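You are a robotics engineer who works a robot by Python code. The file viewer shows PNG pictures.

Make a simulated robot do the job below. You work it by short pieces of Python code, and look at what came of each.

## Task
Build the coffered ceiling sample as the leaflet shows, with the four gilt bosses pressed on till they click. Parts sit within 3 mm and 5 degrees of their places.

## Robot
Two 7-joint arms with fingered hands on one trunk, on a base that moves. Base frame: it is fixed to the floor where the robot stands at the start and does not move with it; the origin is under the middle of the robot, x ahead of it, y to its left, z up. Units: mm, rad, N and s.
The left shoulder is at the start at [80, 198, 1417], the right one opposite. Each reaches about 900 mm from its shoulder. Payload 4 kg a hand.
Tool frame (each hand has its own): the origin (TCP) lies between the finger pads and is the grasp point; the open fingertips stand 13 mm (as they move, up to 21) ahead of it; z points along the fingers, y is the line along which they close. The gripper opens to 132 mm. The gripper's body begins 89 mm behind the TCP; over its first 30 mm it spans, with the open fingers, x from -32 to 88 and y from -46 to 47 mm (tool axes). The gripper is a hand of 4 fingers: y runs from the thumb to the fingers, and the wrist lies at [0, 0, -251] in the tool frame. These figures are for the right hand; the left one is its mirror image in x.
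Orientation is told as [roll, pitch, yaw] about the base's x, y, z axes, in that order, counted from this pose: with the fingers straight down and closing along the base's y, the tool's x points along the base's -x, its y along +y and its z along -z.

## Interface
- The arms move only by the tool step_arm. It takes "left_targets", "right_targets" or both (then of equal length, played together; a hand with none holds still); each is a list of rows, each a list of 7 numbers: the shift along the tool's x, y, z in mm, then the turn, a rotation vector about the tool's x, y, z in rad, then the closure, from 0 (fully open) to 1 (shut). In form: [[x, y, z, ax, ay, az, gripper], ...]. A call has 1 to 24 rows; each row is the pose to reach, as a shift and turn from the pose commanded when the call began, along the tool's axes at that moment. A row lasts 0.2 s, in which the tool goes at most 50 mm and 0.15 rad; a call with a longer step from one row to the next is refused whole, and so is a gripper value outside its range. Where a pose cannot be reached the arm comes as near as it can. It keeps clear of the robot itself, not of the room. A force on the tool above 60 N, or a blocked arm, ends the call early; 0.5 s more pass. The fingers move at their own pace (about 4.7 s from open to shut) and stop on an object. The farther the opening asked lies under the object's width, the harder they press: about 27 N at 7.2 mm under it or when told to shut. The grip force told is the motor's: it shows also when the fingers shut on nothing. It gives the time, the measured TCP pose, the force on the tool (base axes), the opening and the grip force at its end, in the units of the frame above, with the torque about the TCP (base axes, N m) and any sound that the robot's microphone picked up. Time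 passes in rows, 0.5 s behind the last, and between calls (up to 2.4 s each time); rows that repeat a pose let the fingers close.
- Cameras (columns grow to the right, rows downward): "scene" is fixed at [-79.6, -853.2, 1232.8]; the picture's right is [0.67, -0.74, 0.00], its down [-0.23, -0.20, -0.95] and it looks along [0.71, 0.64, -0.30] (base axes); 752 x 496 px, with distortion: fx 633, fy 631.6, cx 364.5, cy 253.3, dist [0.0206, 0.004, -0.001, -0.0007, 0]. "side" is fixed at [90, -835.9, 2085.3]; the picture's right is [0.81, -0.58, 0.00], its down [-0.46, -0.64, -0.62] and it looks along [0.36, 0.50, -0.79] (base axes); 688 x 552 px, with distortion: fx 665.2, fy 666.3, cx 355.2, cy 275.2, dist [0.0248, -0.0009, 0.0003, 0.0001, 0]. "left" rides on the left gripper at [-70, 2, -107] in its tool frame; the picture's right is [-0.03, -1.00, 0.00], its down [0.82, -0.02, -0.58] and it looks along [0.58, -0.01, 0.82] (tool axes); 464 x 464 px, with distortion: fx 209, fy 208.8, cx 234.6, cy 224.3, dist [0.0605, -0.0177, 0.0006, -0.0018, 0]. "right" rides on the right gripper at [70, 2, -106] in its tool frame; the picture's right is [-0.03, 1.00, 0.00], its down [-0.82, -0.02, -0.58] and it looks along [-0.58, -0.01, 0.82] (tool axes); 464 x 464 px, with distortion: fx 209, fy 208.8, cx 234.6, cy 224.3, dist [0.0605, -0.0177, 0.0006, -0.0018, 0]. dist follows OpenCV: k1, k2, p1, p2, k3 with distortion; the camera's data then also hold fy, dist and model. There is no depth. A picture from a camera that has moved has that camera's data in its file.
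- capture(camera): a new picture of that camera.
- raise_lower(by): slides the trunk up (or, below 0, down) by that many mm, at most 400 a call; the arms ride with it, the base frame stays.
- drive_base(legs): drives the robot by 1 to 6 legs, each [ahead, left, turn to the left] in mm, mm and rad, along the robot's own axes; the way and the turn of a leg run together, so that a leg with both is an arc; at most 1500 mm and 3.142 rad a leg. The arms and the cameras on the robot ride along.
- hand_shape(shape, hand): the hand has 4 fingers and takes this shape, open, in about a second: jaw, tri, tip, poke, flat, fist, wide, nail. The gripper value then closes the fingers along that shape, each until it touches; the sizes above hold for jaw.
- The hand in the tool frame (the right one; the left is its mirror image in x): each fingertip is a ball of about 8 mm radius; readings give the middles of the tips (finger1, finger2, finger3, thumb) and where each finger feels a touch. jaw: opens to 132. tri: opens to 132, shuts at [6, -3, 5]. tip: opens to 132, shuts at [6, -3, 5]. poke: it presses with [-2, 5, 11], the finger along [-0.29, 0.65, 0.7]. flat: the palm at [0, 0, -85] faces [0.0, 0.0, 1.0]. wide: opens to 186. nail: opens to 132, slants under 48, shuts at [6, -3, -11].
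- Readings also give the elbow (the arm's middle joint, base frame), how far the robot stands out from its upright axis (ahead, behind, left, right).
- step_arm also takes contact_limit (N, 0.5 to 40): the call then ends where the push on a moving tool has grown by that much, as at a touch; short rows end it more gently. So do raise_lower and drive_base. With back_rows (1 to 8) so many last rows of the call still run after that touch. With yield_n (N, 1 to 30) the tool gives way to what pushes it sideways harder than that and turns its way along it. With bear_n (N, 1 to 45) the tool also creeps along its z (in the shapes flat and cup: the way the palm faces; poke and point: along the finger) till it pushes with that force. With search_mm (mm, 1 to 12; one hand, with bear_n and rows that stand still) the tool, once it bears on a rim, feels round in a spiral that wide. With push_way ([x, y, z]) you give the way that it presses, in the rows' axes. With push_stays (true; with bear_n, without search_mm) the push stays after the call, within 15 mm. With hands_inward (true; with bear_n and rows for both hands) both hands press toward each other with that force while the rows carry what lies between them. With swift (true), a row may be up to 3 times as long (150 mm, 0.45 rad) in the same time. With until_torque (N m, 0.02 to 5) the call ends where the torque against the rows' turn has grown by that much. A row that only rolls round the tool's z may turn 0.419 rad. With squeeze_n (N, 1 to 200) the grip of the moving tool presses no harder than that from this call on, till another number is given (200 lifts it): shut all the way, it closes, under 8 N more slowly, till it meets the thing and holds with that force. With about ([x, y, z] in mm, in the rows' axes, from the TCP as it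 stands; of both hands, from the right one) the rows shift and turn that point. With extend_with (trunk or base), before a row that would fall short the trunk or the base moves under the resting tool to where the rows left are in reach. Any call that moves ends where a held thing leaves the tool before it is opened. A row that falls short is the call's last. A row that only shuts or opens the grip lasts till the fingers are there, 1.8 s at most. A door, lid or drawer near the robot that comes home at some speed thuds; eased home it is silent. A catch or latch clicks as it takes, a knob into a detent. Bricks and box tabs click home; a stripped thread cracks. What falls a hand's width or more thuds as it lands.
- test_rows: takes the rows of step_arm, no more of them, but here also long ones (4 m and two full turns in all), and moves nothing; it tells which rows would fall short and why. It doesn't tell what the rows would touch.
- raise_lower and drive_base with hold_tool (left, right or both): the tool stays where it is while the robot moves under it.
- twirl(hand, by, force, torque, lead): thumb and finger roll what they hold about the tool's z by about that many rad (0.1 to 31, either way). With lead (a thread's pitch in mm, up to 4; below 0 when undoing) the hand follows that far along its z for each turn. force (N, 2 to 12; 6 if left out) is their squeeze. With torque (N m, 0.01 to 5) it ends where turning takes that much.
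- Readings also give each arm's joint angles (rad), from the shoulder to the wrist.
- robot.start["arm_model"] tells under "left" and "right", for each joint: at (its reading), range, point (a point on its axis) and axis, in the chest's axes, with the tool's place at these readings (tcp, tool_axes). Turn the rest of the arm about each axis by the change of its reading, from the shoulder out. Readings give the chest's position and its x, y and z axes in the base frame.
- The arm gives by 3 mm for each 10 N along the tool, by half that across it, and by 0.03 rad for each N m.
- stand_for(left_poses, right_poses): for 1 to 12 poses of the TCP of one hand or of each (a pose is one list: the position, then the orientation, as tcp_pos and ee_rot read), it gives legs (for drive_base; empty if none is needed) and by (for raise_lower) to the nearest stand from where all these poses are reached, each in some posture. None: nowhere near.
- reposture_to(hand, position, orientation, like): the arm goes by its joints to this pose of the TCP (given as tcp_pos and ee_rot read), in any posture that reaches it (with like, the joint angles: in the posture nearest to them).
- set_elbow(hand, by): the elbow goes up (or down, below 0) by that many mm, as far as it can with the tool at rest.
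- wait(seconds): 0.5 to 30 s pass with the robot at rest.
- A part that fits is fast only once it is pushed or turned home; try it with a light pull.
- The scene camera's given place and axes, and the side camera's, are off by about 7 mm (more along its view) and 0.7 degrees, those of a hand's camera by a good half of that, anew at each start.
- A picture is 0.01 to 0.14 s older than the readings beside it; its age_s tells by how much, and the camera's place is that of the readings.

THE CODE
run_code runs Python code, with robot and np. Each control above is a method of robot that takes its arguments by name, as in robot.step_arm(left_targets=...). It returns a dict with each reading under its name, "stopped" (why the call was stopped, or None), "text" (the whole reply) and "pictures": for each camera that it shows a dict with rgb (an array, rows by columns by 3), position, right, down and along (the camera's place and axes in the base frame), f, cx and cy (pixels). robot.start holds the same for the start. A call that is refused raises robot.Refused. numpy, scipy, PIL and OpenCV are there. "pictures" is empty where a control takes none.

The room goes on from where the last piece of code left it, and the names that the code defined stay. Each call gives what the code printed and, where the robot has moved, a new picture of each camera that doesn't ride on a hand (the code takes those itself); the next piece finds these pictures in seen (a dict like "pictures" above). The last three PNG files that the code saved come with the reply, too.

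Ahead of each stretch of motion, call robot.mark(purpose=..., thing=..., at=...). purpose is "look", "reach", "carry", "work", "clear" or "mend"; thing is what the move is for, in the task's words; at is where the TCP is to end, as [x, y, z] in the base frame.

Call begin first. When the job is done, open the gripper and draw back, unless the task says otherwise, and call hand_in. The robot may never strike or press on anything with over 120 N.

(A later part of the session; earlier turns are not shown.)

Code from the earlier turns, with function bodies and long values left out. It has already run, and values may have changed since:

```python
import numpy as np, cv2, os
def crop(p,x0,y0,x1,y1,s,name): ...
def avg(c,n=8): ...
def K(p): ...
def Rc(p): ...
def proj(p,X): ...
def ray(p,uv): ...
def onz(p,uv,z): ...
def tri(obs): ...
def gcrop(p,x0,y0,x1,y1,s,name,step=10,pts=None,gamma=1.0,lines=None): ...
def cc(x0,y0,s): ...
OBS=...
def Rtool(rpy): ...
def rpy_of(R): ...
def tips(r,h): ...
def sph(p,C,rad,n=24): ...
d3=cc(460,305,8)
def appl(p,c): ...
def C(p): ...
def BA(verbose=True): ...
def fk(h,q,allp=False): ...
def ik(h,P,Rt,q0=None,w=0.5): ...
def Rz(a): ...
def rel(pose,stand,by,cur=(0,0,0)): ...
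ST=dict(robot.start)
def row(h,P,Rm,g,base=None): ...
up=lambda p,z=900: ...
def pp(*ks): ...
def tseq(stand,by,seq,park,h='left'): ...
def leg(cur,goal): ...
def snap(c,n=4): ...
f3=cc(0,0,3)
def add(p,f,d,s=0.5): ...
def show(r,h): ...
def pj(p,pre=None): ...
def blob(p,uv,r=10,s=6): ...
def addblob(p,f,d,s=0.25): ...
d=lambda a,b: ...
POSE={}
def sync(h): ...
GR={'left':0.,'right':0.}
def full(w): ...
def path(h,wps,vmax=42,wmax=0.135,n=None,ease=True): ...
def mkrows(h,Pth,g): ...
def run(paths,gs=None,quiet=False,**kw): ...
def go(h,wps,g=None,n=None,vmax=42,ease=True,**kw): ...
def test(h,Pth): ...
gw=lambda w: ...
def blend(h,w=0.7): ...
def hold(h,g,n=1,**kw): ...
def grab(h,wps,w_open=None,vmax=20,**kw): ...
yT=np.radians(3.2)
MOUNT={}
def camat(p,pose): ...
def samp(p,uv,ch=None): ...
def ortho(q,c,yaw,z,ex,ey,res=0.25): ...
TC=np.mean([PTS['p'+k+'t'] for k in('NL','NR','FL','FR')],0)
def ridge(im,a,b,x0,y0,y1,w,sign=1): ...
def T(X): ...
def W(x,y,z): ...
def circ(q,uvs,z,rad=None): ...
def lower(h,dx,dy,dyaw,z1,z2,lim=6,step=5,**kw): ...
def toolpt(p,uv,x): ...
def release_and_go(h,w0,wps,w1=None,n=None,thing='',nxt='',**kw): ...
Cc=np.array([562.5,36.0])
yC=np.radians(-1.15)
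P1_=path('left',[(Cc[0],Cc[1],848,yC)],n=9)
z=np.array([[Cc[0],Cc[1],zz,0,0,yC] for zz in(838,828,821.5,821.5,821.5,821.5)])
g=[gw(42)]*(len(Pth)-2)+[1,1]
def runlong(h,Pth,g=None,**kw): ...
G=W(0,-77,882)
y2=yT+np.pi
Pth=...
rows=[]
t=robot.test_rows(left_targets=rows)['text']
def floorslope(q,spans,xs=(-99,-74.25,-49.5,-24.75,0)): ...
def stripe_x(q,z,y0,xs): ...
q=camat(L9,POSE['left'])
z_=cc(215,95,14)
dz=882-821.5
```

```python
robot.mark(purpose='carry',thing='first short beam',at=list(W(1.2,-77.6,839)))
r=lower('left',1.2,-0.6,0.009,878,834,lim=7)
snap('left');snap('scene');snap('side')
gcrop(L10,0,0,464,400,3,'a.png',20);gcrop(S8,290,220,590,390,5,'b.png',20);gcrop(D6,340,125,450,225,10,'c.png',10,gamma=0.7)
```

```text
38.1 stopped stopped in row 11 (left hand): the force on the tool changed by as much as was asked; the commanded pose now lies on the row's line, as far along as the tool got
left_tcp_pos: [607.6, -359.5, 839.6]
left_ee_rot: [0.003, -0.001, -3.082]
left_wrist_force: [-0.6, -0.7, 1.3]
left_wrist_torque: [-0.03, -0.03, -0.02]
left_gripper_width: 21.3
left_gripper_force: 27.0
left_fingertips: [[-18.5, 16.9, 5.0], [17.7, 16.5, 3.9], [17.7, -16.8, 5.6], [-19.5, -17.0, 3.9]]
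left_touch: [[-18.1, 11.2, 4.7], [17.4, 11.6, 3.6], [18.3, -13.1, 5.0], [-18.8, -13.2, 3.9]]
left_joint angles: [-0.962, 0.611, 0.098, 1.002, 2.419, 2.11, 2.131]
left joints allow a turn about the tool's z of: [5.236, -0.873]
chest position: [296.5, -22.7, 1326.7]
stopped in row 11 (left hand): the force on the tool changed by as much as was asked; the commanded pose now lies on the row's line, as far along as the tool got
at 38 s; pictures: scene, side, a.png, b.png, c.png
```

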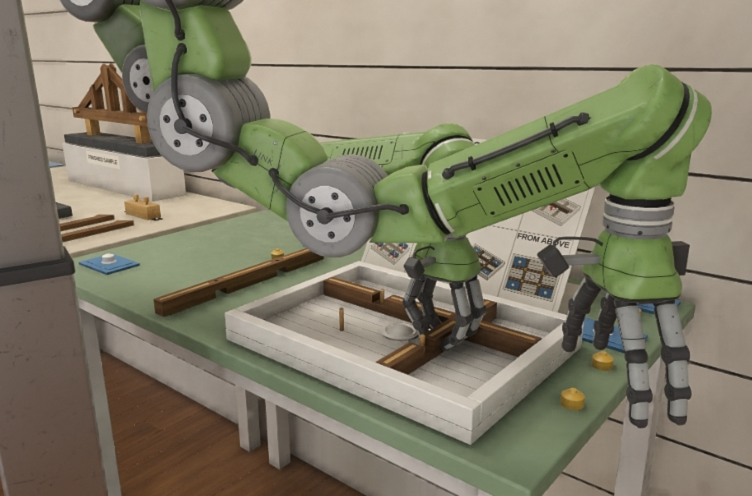

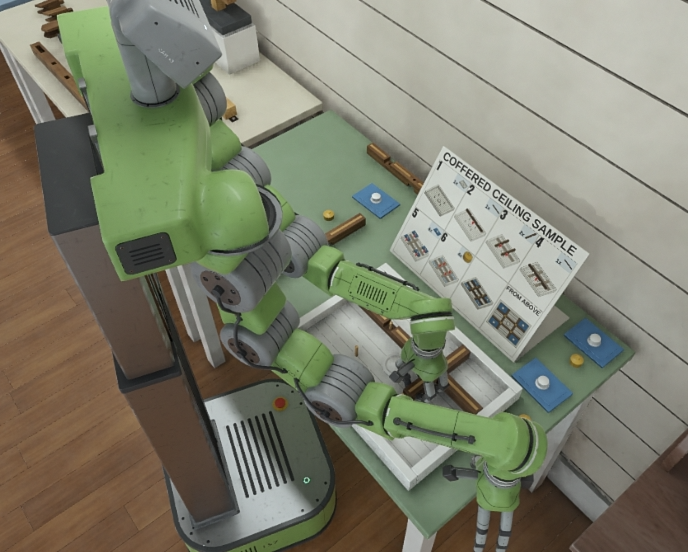

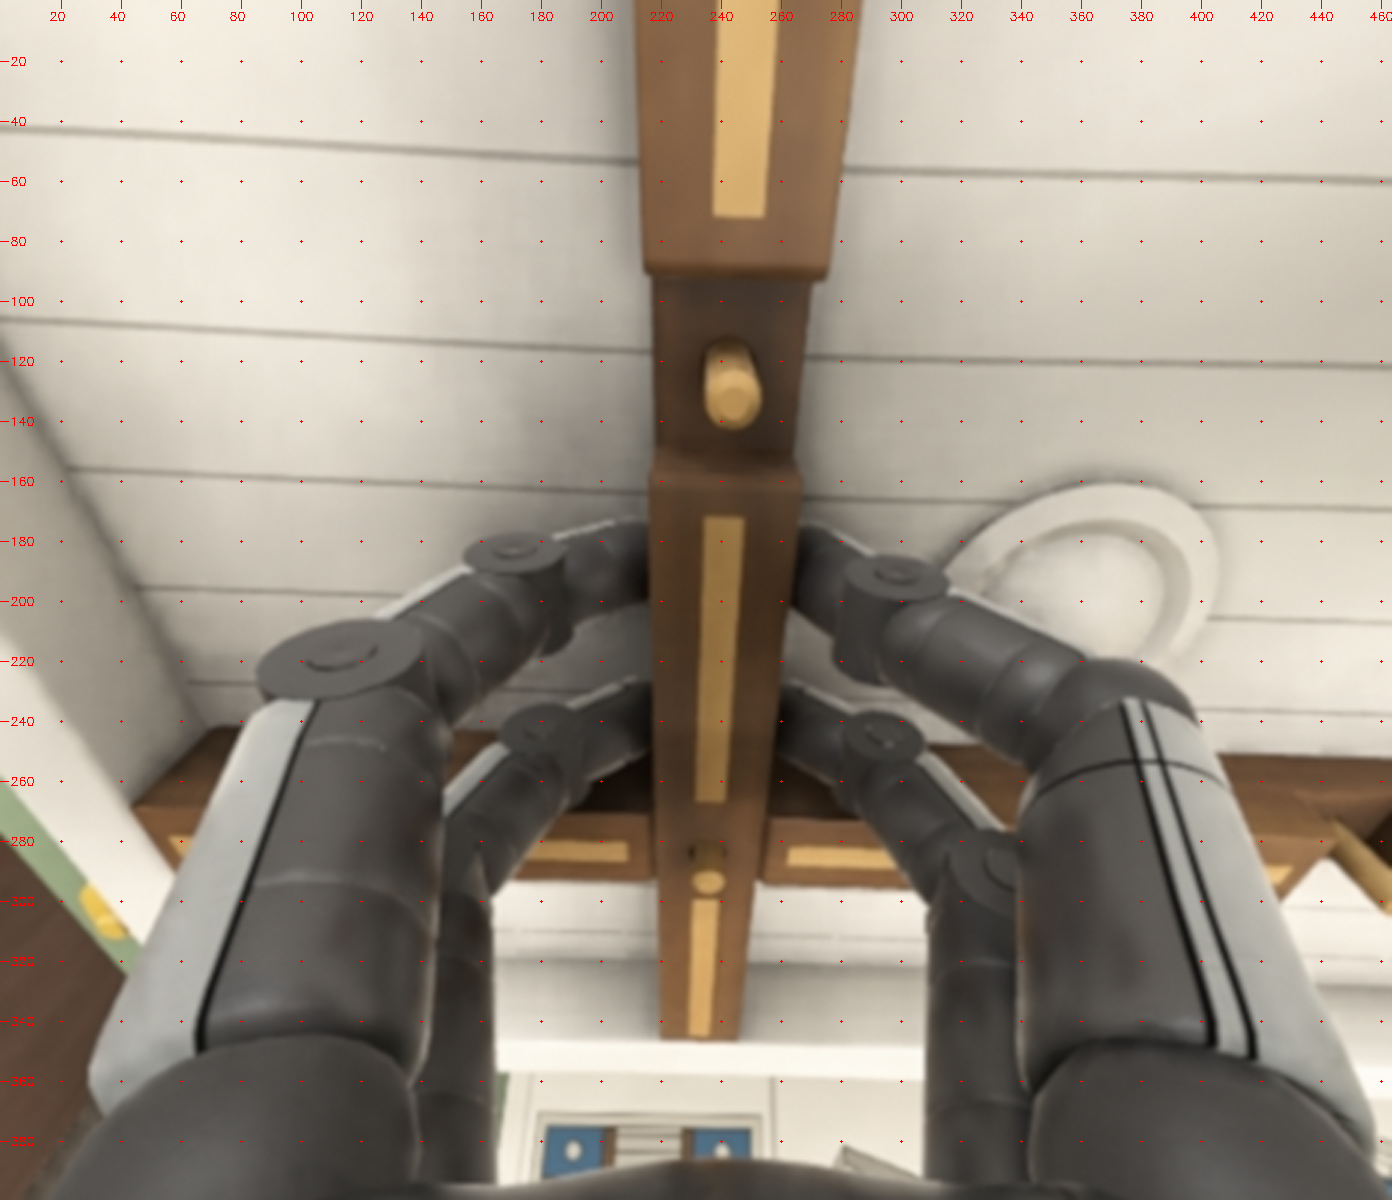

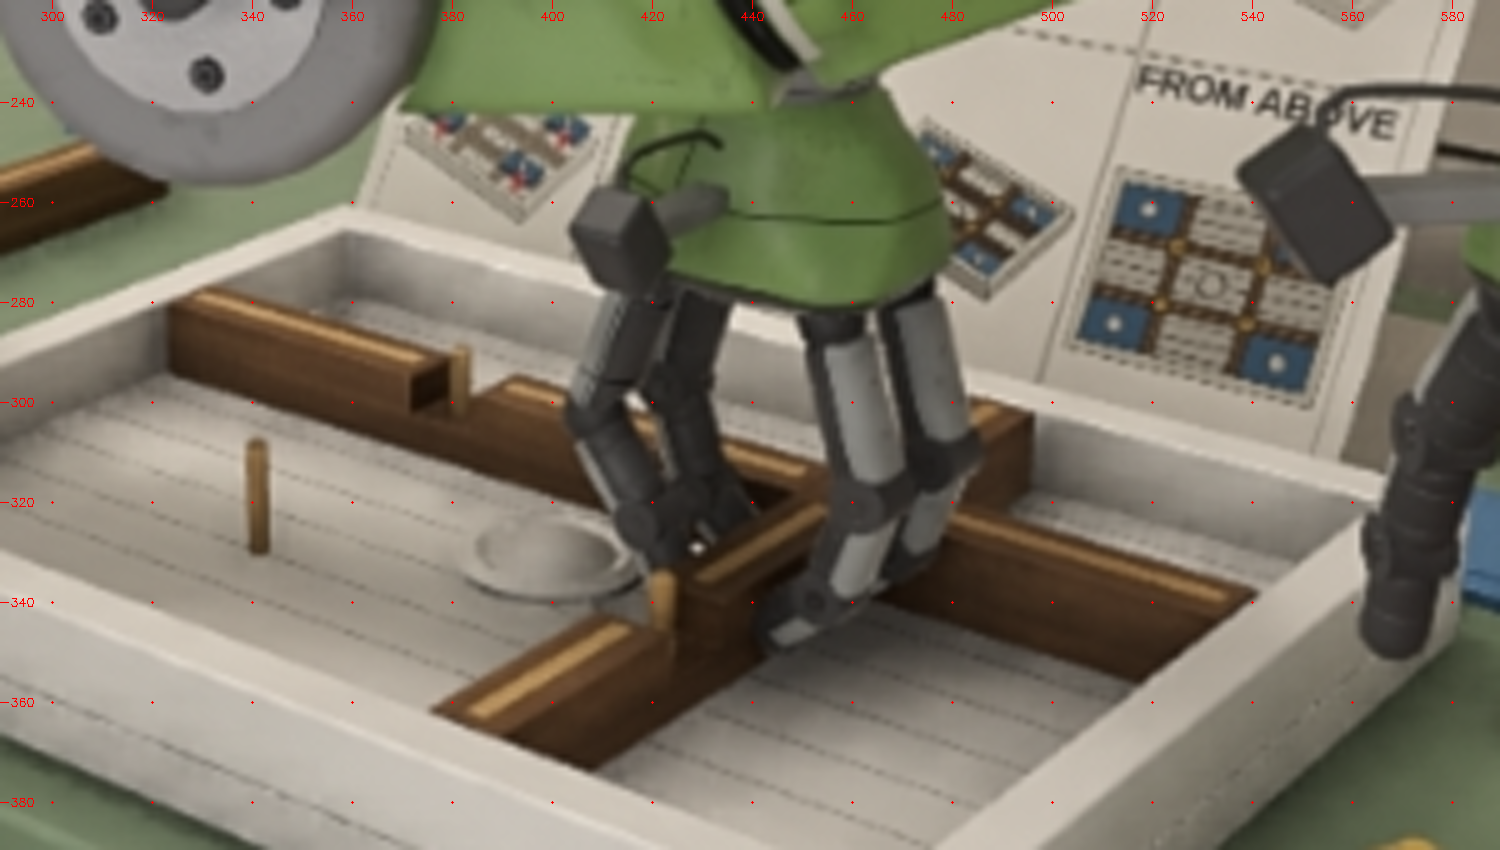

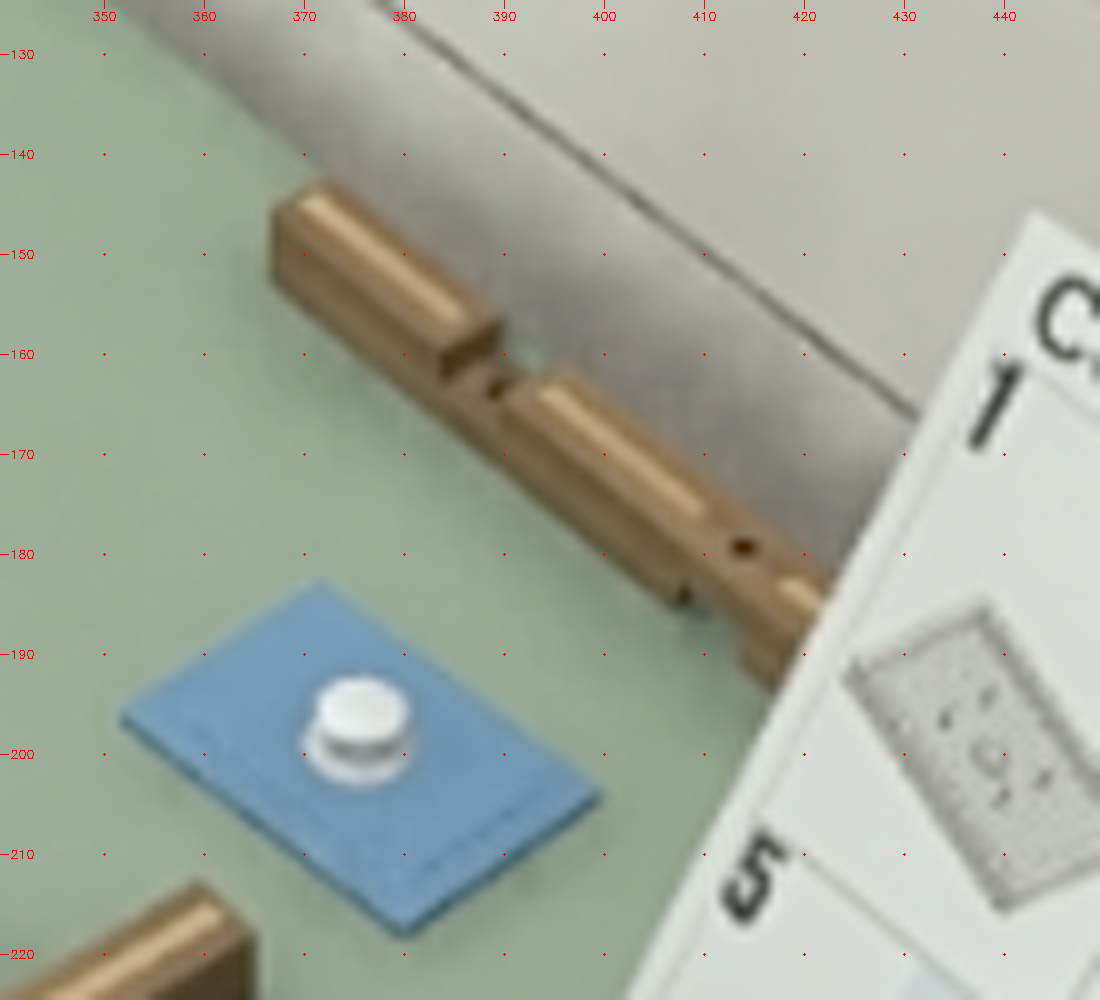

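```python
D=C(D6);S=C(S8);e=cc(340,125,10)
print([onz(D,e(*u),827.5) for u in[(305,198),(461,323),(542,388),(702,512),(743,547),(815,607)]],onz(D,e(497,390),814))
def onwall(p,uv,xw):
    n=np.r_[Rz(yT)@[1,0],0];d=ray(p,uv);return p['position']+d*((xw-(p['position']-np.r_[TC[:2],0])@n)/(d@n))
print('table back',T(onz(D,d3(1400,380),803)),T(onz(D,e(120,0),803)))
for xw in[450,470,490,510,530,560]:
    print(xw,'scene',[round(onwall(S,u,xw)[2]) for u in[(668.4,356),(700,180.5),(700,69)]],'side',[round(onwall(D,u,xw)[2]) for u in[(591.5,397),(618.5,369),e(915,415),(464.5,135)]],'R1',[round(onwall(C(R1),f3(*u),xw)[2]) for u in[(600,910),(785,1040)]])
```

```text
[array([989.05, 327.35, 827.5 ]), array([992.97, 259.47, 827.5 ]), array([994.93, 225.09, 827.5 ]), array([999.76, 160.28, 827.5 ]), array([1000.18,  143.04,  827.5 ]), array([1001.26,  113.58,  827.5 ])] [993.88 243.24 814.  ]
table back [ 447.24 -304.    803.  ] [452.2  713.03 803.  ]
450 scene [689, 1015, 1193] side [542, 711, 879, 1045] R1 [699, 863]
470 scene [679, 1012, 1192] side [511, 683, 855, 1024] R1 [683, 854]
490 scene [670, 1008, 1191] side [480, 655, 830, 1003] R1 [668, 844]
510 scene [660, 1004, 1191] side [449, 628, 806, 982] R1 [652, 835]
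530 scene [651, 1000, 1190] side [418, 600, 782, 961] R1 [637, 825]
560 scene [637, 995, 1189] side [371, 558, 745, 929] R1 [613, 811]
at 38 s; pictures: none, as the robot has not moved
```

```python
tr=np.array(ST['right_tcp_pos']);print(tr)
def offaxis(p,uv,ax):
    d=ray(p,uv);t=((ax[:2]-p['position'][:2])@d[:2])/(d[:2]@d[:2]);X=p['position']+t*d;return round(np.linalg.norm(X[:2]-ax[:2]),1),round(X[2]-ax[2])
gcrop(S8,520,50,740,320,4,'a.png',20,lines=[proj(S,[tr+[0,0,80],tr+[0,0,320]])])
print([offaxis(S,u,tr) for u in[(712,115),(690,165),(689,258)]])
tl=POSE['left'][:3];Rm=Rtool(POSE['left'][3:])
gcrop(S8,390,230,510,360,8,'b.png',20,lines=[proj(S,[tl+Rm@[x,y,z] for z in(-100,0)]) for x,y in[(18,50),(-18,-50)]])
```

```text
[ 520.5 -640.7  916.8]
[(np.float64(47.0), 258), (np.float64(36.3), 214), (np.float64(47.0), 130)]
at 38 s; pictures: a.png, b.png
```

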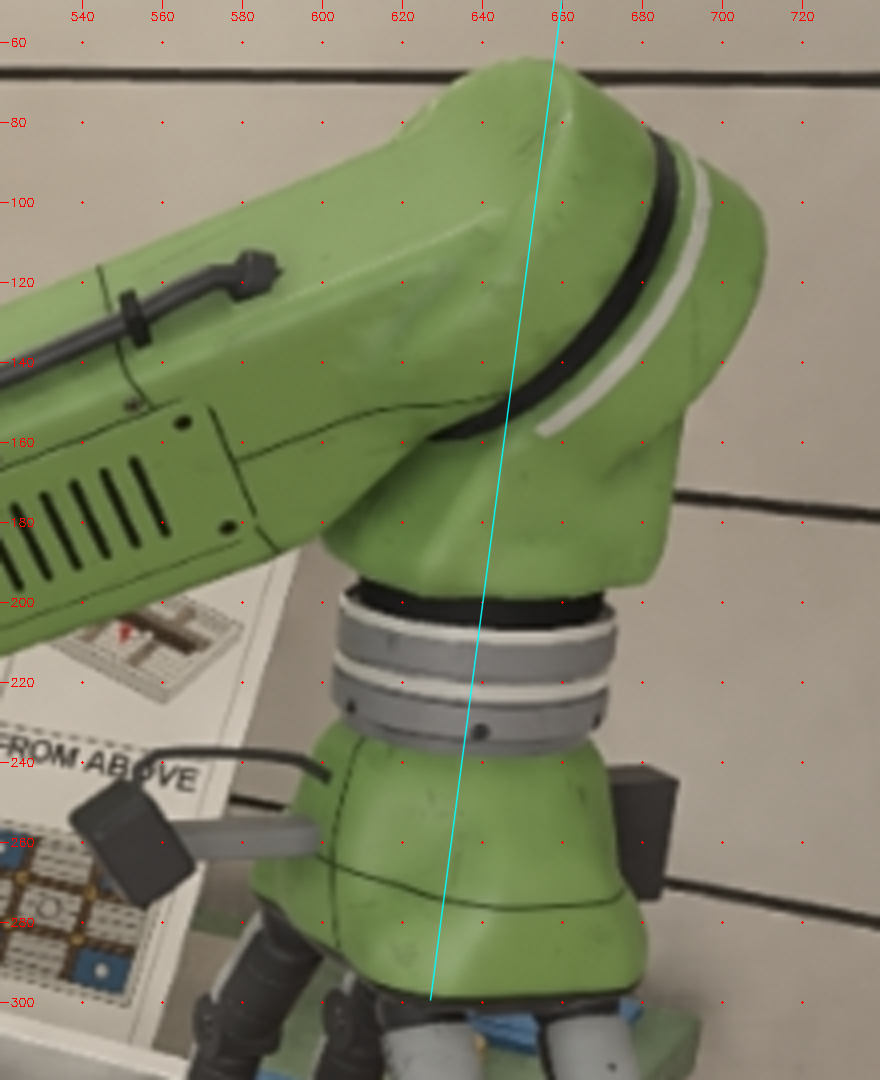

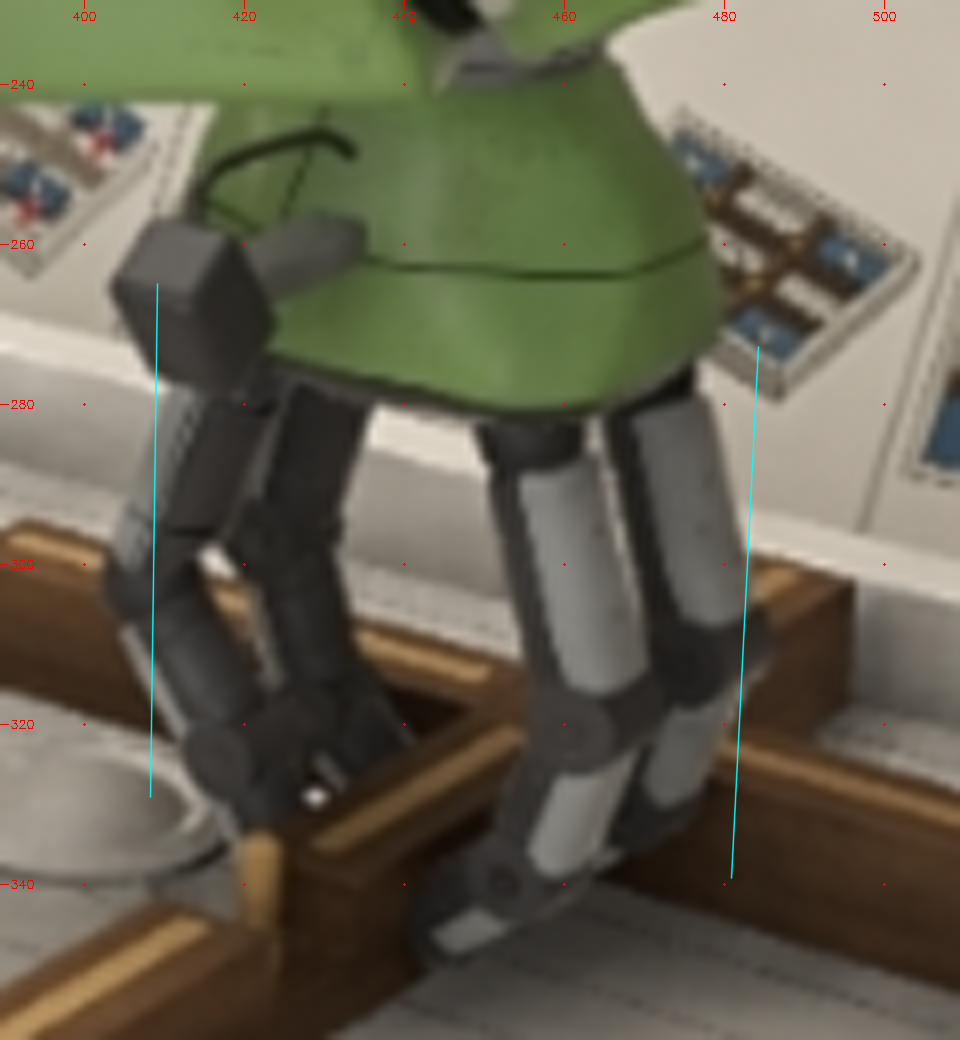

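```python
Dc=np.array([997.1,192.8]);yD=np.radians(93.4);nD=Rz(yD-np.pi/2)@[1,0]
p0=POSE['left'].copy()
robot.mark(purpose='clear',thing='first short beam',at=[p0[0],p0[1],885])
Pth,g=release_and_go('left',36,[(p0[0],p0[1],885,p0[5])]);r=run({'left':Pth},{'left':g},quiet=True)
H=Dc-26*nD
Pth=path('left',[(670,-90,902,2.55),(810,120,895,1.95),(H[0],H[1],862,yD)])
if test('left',Pth):
    robot.mark(purpose='reach',thing='second short beam',at=[H[0],H[1],862])
    r=run({'left':Pth},{'left':gw(56)})
    snap('left');snap('scene');snap('side')
    q=camat(L11,POSE['left'])
    gcrop(L11,0,0,464,400,3,'a.png',20,lines=[proj(q,[W(483,y,z) for y in range(200,620,20)]) for z in(672,842)]);gcrop(S9,220,220,590,390,4,'b.png',20)
```

```text
19 every row is in reach
45.2 stopped None
left_tcp_pos: [972.1, 191.8, 858.2]
left_ee_rot: [0.001, 0.001, 1.634]
left_wrist_force: [0.5, -0.6, -0.6]
left_wrist_torque: [-0.01, 0.02, -0.01]
left_gripper_width: 56.3
left_gripper_force: 0.0
left_fingertips: [[-17.7, 36.5, 5.4], [18.2, 35.8, 5.2], [17.5, -36.3, 4.8], [-18.7, -35.9, 5.1]]
left_joint angles: [0.339, 0.468, 0.62, 0.52, 2.499, 1.963, -0.654]
left joints allow a turn about the tool's z of: [2.443, -3.665]
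chest position: [298.4, -19.1, 1331.8]
at 45 s; pictures: scene, side, a.png, b.png
```

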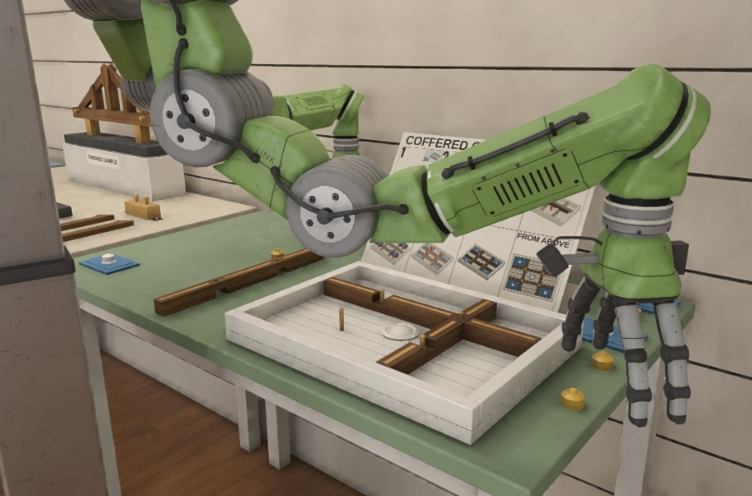

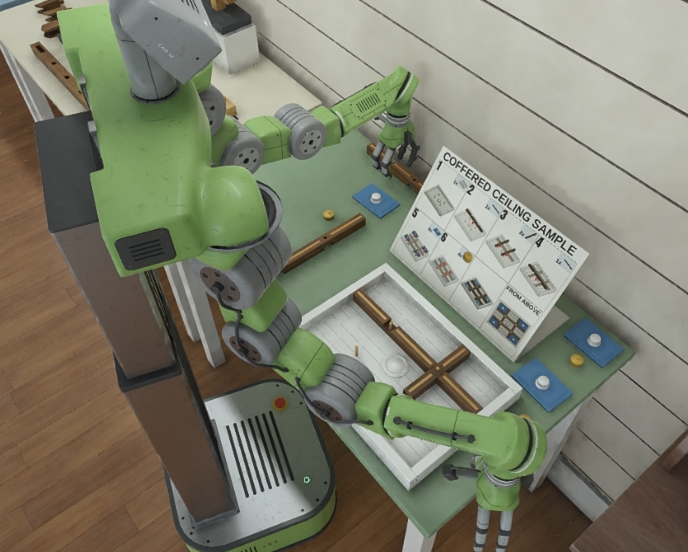

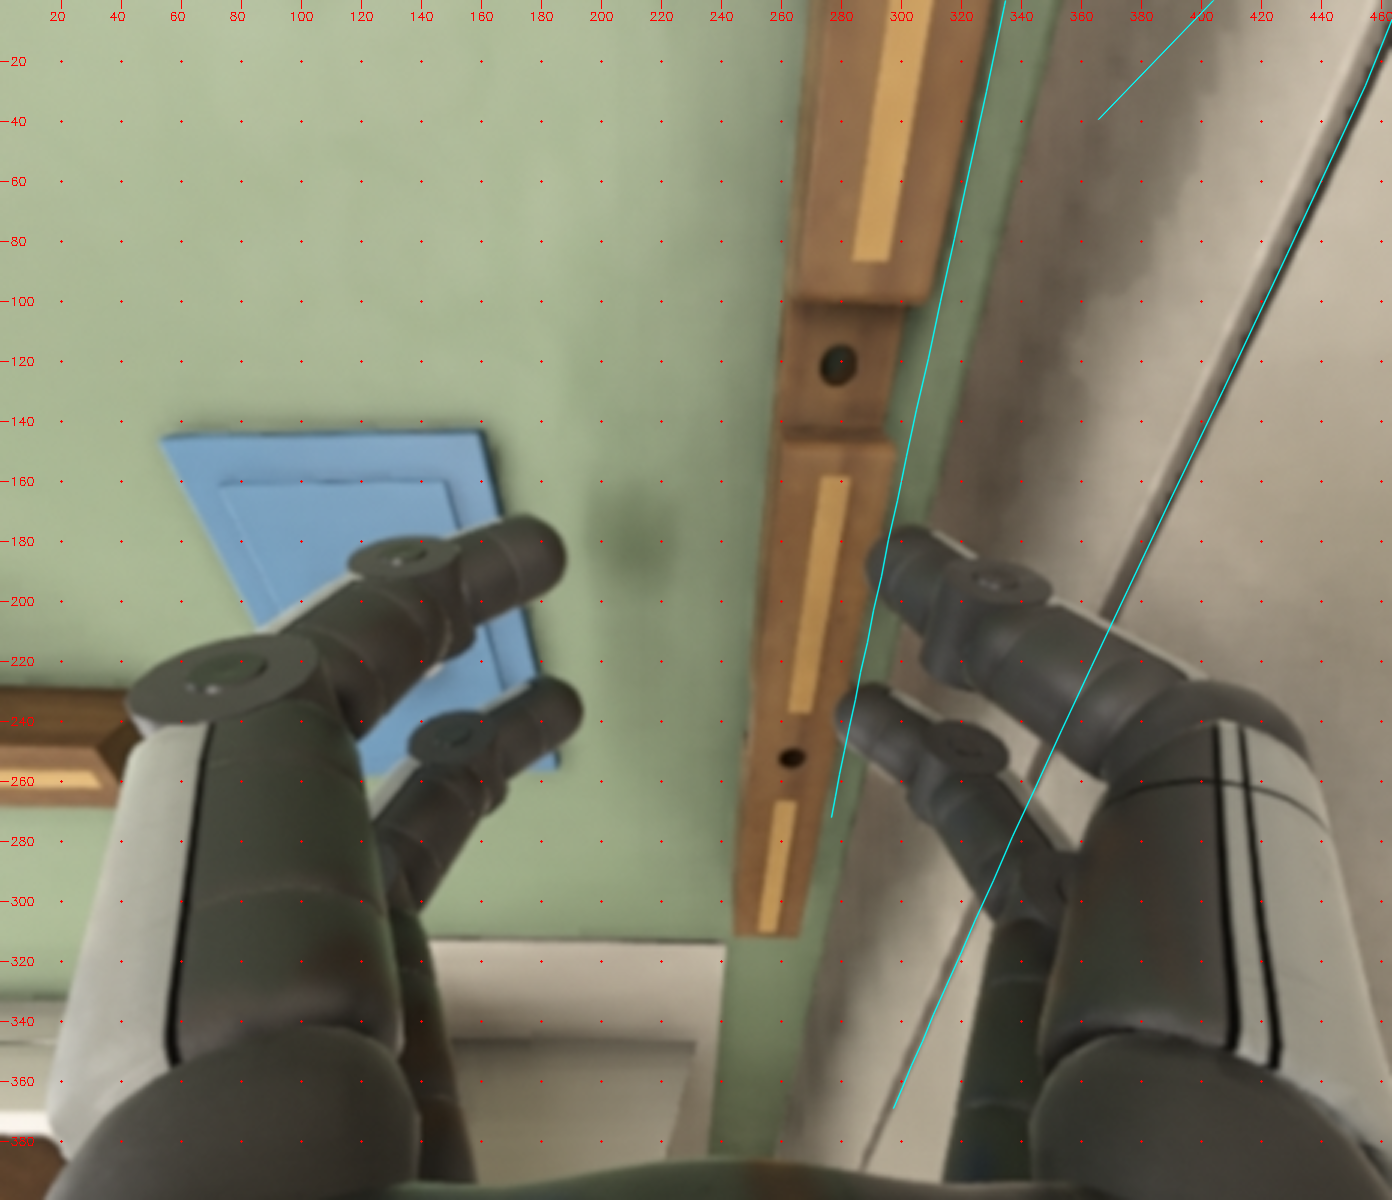

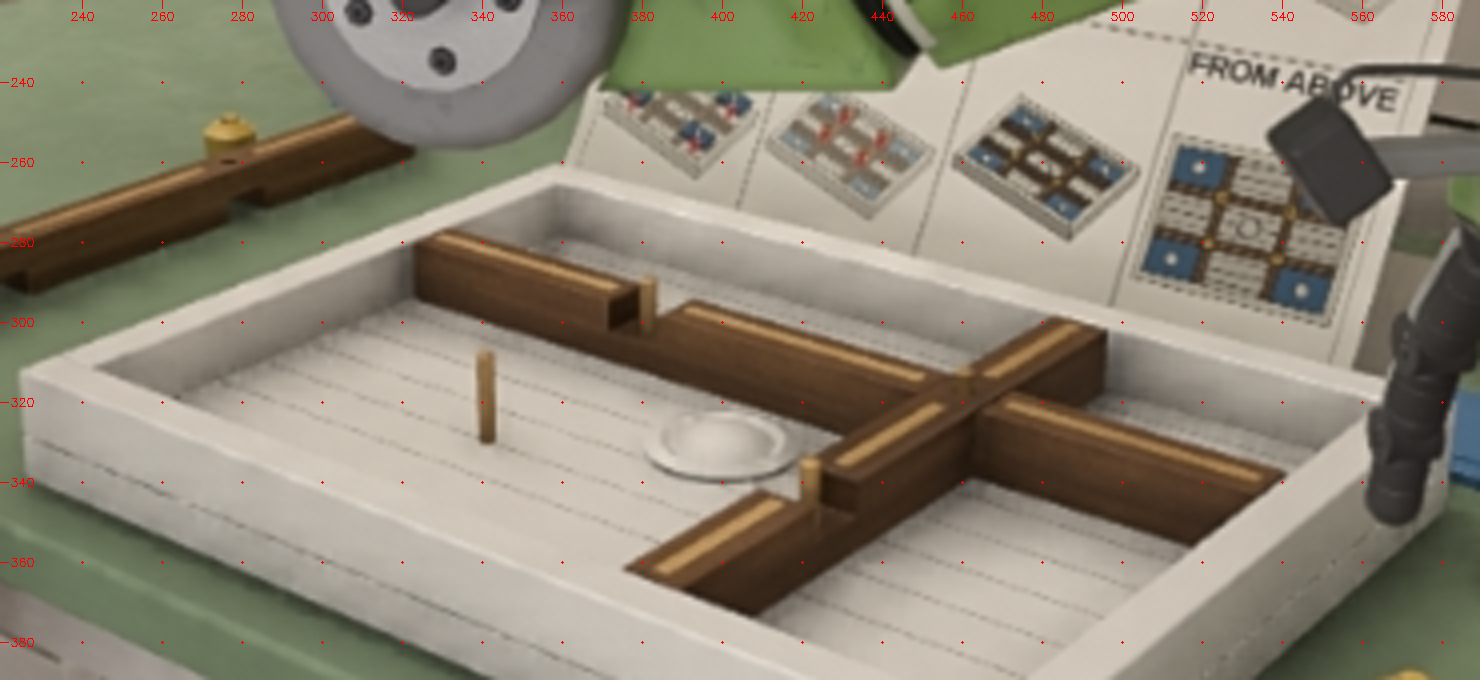

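```python
def meas(p):
    h=p['cam'];s=p['st'];Rm=MOUNT[h][1].T@Rc(p);Rm=Rm.T;u,_,vt=np.linalg.svd(Rm);Rm=u@vt
    a=np.r_[p['position']-Rm@MOUNT[h][0],rpy_of(Rm)];b=np.r_[s[h+'_tcp_pos'],s[h+'_ee_rot']]
    for v in(a,b): v[5]+=2*np.pi*np.round((POSE[h][5]-v[5])/(2*np.pi))
    m=(a+b)/2;print('meas-cmd',(m-POSE[h])[:3],1000*(m-POSE[h])[3:]);return m
m=meas(L11);POSE['left'][2]=m[2]
q=camat(L11,POSE['left'])
h2=onz(q,blob(L11,f3(838,365),11)[0],814.5);h1=onz(q,blob(L11,f3(792,758),7)[0],828)
sa,sb=onz(q,f3(906,5),828),onz(q,f3(767,928),828)
print(h1,h2,np.linalg.norm((h2-h1)[:2]),np.degrees(np.arctan2(*(h2-h1)[1::-1])),np.degrees(np.arctan2(*(sa-sb)[1::-1])))
print('P3',[onz(q,f3(*u),806) for u in[(161,438),(483,431),(559,769)]])
```

```text
meas-cmd [ 0.85  0.71 -4.2 ] [1.64 0.52 4.14]
[998.3  138.23 828.  ] [993.02 238.56 814.5 ] 100.46810176544481 93.01208302723136 93.06125634709551
P3 [array([839.05, 206.65, 806.  ]), array([913.58, 215.92, 806.  ]), array([925.85, 106.44, 806.  ])]
at 45 s; pictures: none, as the robot has not moved
```

```python
Dc=np.array([995.7,189.0]);yD=np.radians(93.05);H=Dc-11*nD
robot.mark(purpose='reach',thing='second short beam',at=[H[0],H[1],822])
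Pth=path('left',[(H[0]-1,H[1],846,yD),(H[0],H[1],822,yD)],vmax=6)
if test('left',Pth):
    r=run({'left':Pth},contact_limit=6)
    if not r['stopped']:
        r=hold('left',1,2)
    snap('left');gcrop(L12,0,0,464,400,3,'a.png',20);meas(L12)
```

```text
9 every row is in reach
48.1 stopped None
left_tcp_pos: [984.6, 190.4, 824.3]
left_ee_rot: [0.002, -0.003, 1.626]
left_wrist_force: [-0.4, -0.4, -0.3]
left_wrist_torque: [0.0, 0.02, -0.01]
left_gripper_width: 56.3
left_gripper_force: 0.0
left_fingertips: [[-17.7, 36.5, 5.4], [18.2, 35.8, 5.2], [17.5, -36.3, 4.8], [-18.7, -35.9, 5.1]]
left_joint angles: [0.332, 0.611, 0.415, 0.457, 2.583, 1.792, -0.574]
left joints allow a turn about the tool's z of: [2.443, -3.665]
chest position: [298.5, -19.0, 1331.8]
50.3 stopped None
left_tcp_pos: [984.2, 190.0, 823.8]
left_ee_rot: [0.004, -0.003, 1.626]
left_wrist_force: [-0.1, -0.3, -0.4]
left_mean force: [0.26, 0.16, -0.09]
left_wrist_torque: [0.0, -0.01, -0.02]
left_gripper_width: 19.7
left_gripper_force: 26.4
left_fingertips: [[-18.4, 17.5, 5.0], [18.1, 17.7, 4.1], [17.9, -16.0, 4.6], [-19.3, -15.9, 4.7]]
left_touch: [[-17.9, 12.1, 4.9], [17.8, 12.5, 3.8], [18.1, -11.0, 4.9], [-17.6, -12.8, 4.3]]
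left_joint angles: [0.33, 0.609, 0.417, 0.459, 2.583, 1.792, -0.572]
left joints allow a turn about the tool's z of: [2.443, -3.665]
chest position: [298.7, -19.0, 1331.7]
meas-cmd [-1.02  1.37  0.33] [ 3.6  -1.71  2.  ]
at 50 s; pictures: scene, side, a.png
```

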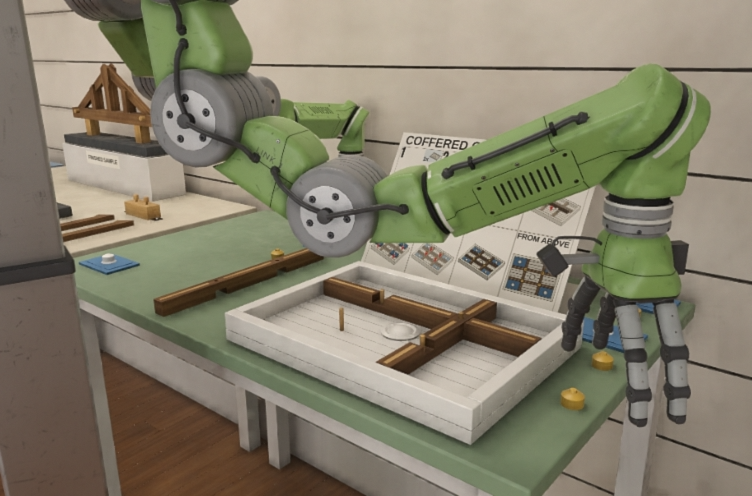

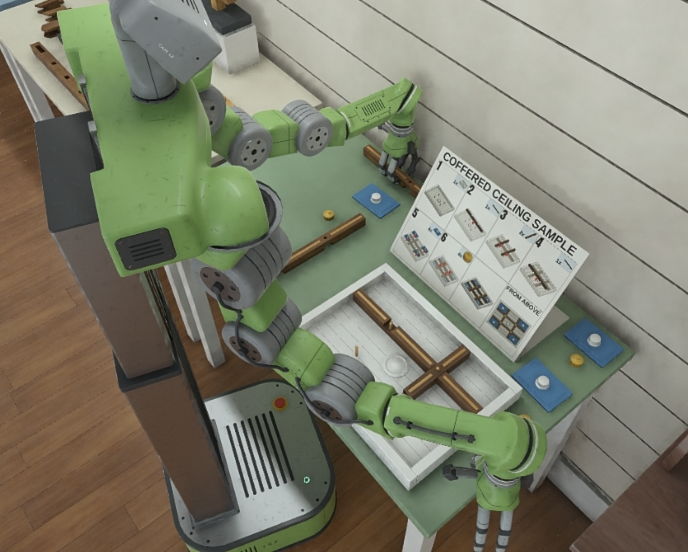

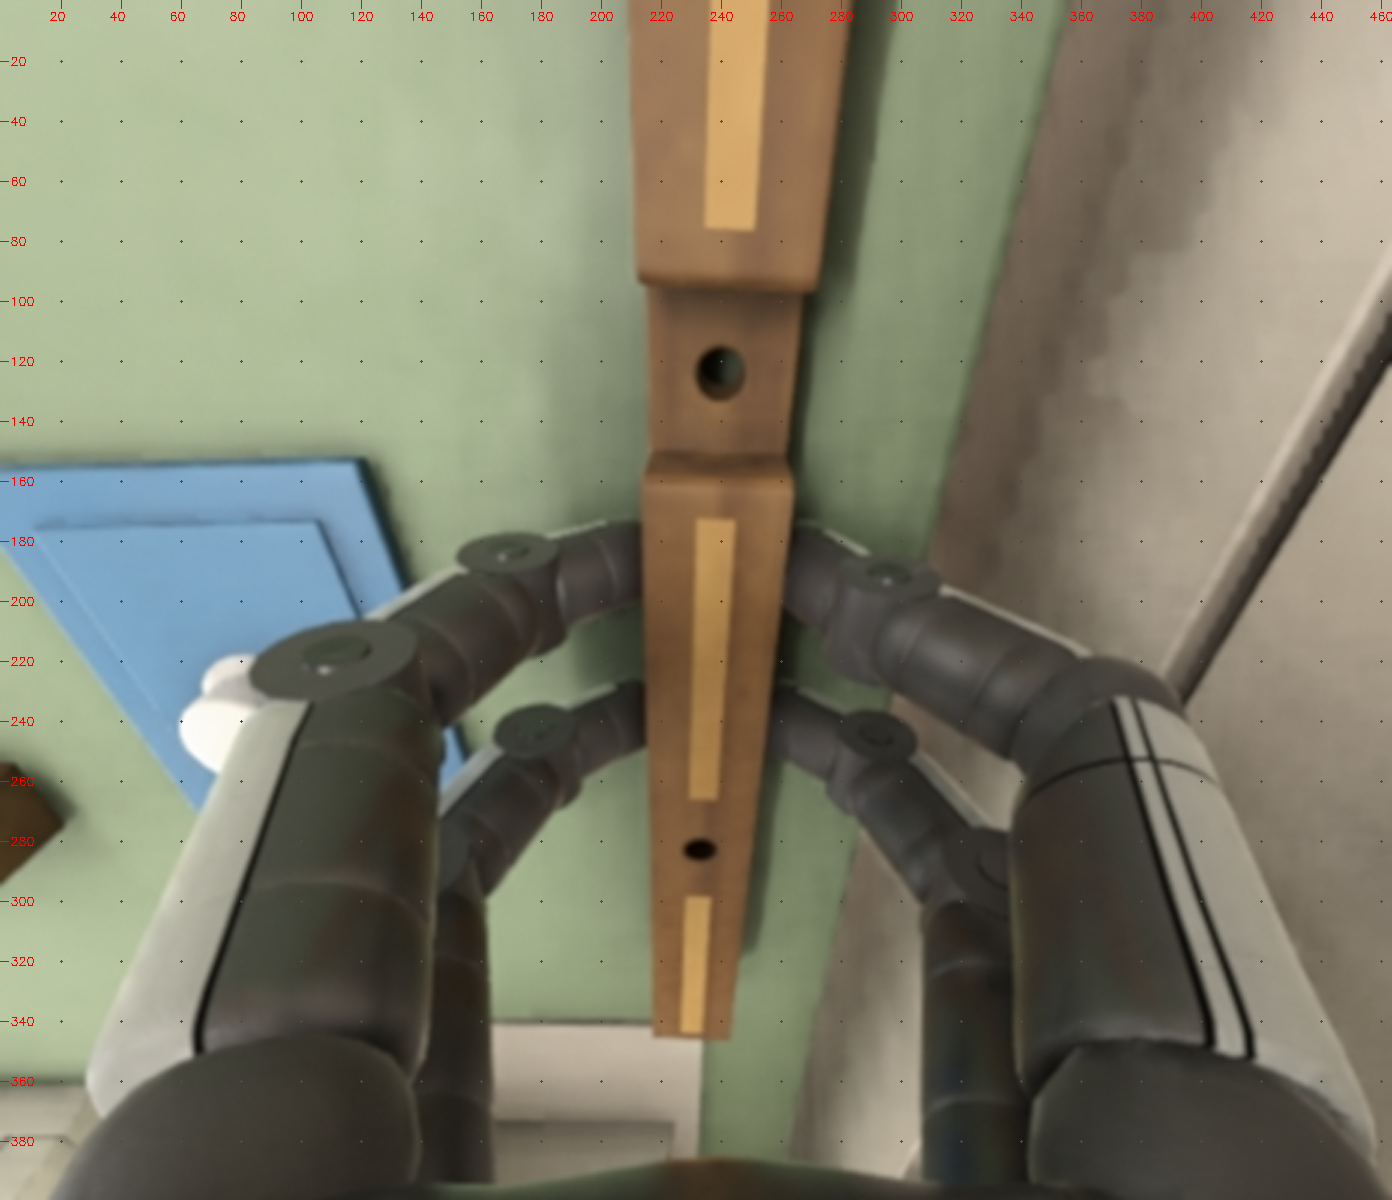

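```python
G=W(1,73.2,883);y2=yT+np.pi+0.006
Pth=path('left',[(H[0]-4,H[1],856,yD),(850,180,892,np.radians(108)),(680,70,896,np.radians(140)),(G[0]+2,G[1]+15,895,y2-0.04),(G[0],G[1],883,y2)])
if test('left',Pth):
    robot.mark(purpose='carry',thing='second short beam',at=list(G))
    r=run({'left':Pth})
    snap('left');snap('scene');meas(L13)
    gcrop(L13,0,0,464,400,3,'a.png',20);gcrop(S10,240,220,540,370,5,'b.png',20);gcrop(L13,215,95,270,150,14,'c.png',10,gamma=0.7)
    q=camat(L13,POSE['left']);dz=883-822
    floorslope(q,[(-50,-30),(30,50),(105,125),(140,160),(165,185)],(-74.25,-49.5,-24.75))
    stripe_x(q,827.5+dz,73,[-75,-25,0,25,80,120])
```

```text
18 every row is in reach
55.3 stopped None
left_tcp_pos: [600.2, -209.9, 885.8]
left_ee_rot: [0.004, -0.004, -3.079]
left_wrist_force: [-1.5, 0.3, -1.0]
left_wrist_torque: [-0.02, -0.05, 0.0]
left_gripper_width: 19.8
left_gripper_force: 26.7
left_fingertips: [[-18.4, 17.5, 5.0], [17.6, 16.9, 4.1], [17.9, -16.0, 4.6], [-19.3, -15.9, 4.7]]
left_touch: [[-18.2, 13.1, 5.0], [18.5, 12.7, 3.9], [18.3, -10.8, 5.7], [-19.7, -10.9, 4.0]]
left_joint angles: [-0.852, -0.157, 0.813, 1.325, 2.079, 2.606, 1.681]
left joints allow a turn about the tool's z of: [5.061, -1.396]
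chest position: [296.7, -20.7, 1325.4]
meas-cmd [-0.49  0.36  2.42] [ 3.74 -3.84  0.96]
-74.25 [-74.01 -74.01 -73.99 -73.98 -73.98] yaw mrad -0.1
-49.5 [-49.58 -49.52 -49.45 -49.42 -49.4 ] yaw mrad -0.9
-24.75 [-25.01 -24.85 -24.84 -24.85 -24.83] yaw mrad -0.7
stripe [71.8  71.51 71.49 71.42 71.3  71.11] yaw mrad -3.2
at 55 s; pictures: scene, side, a.png, b.png, c.png
```

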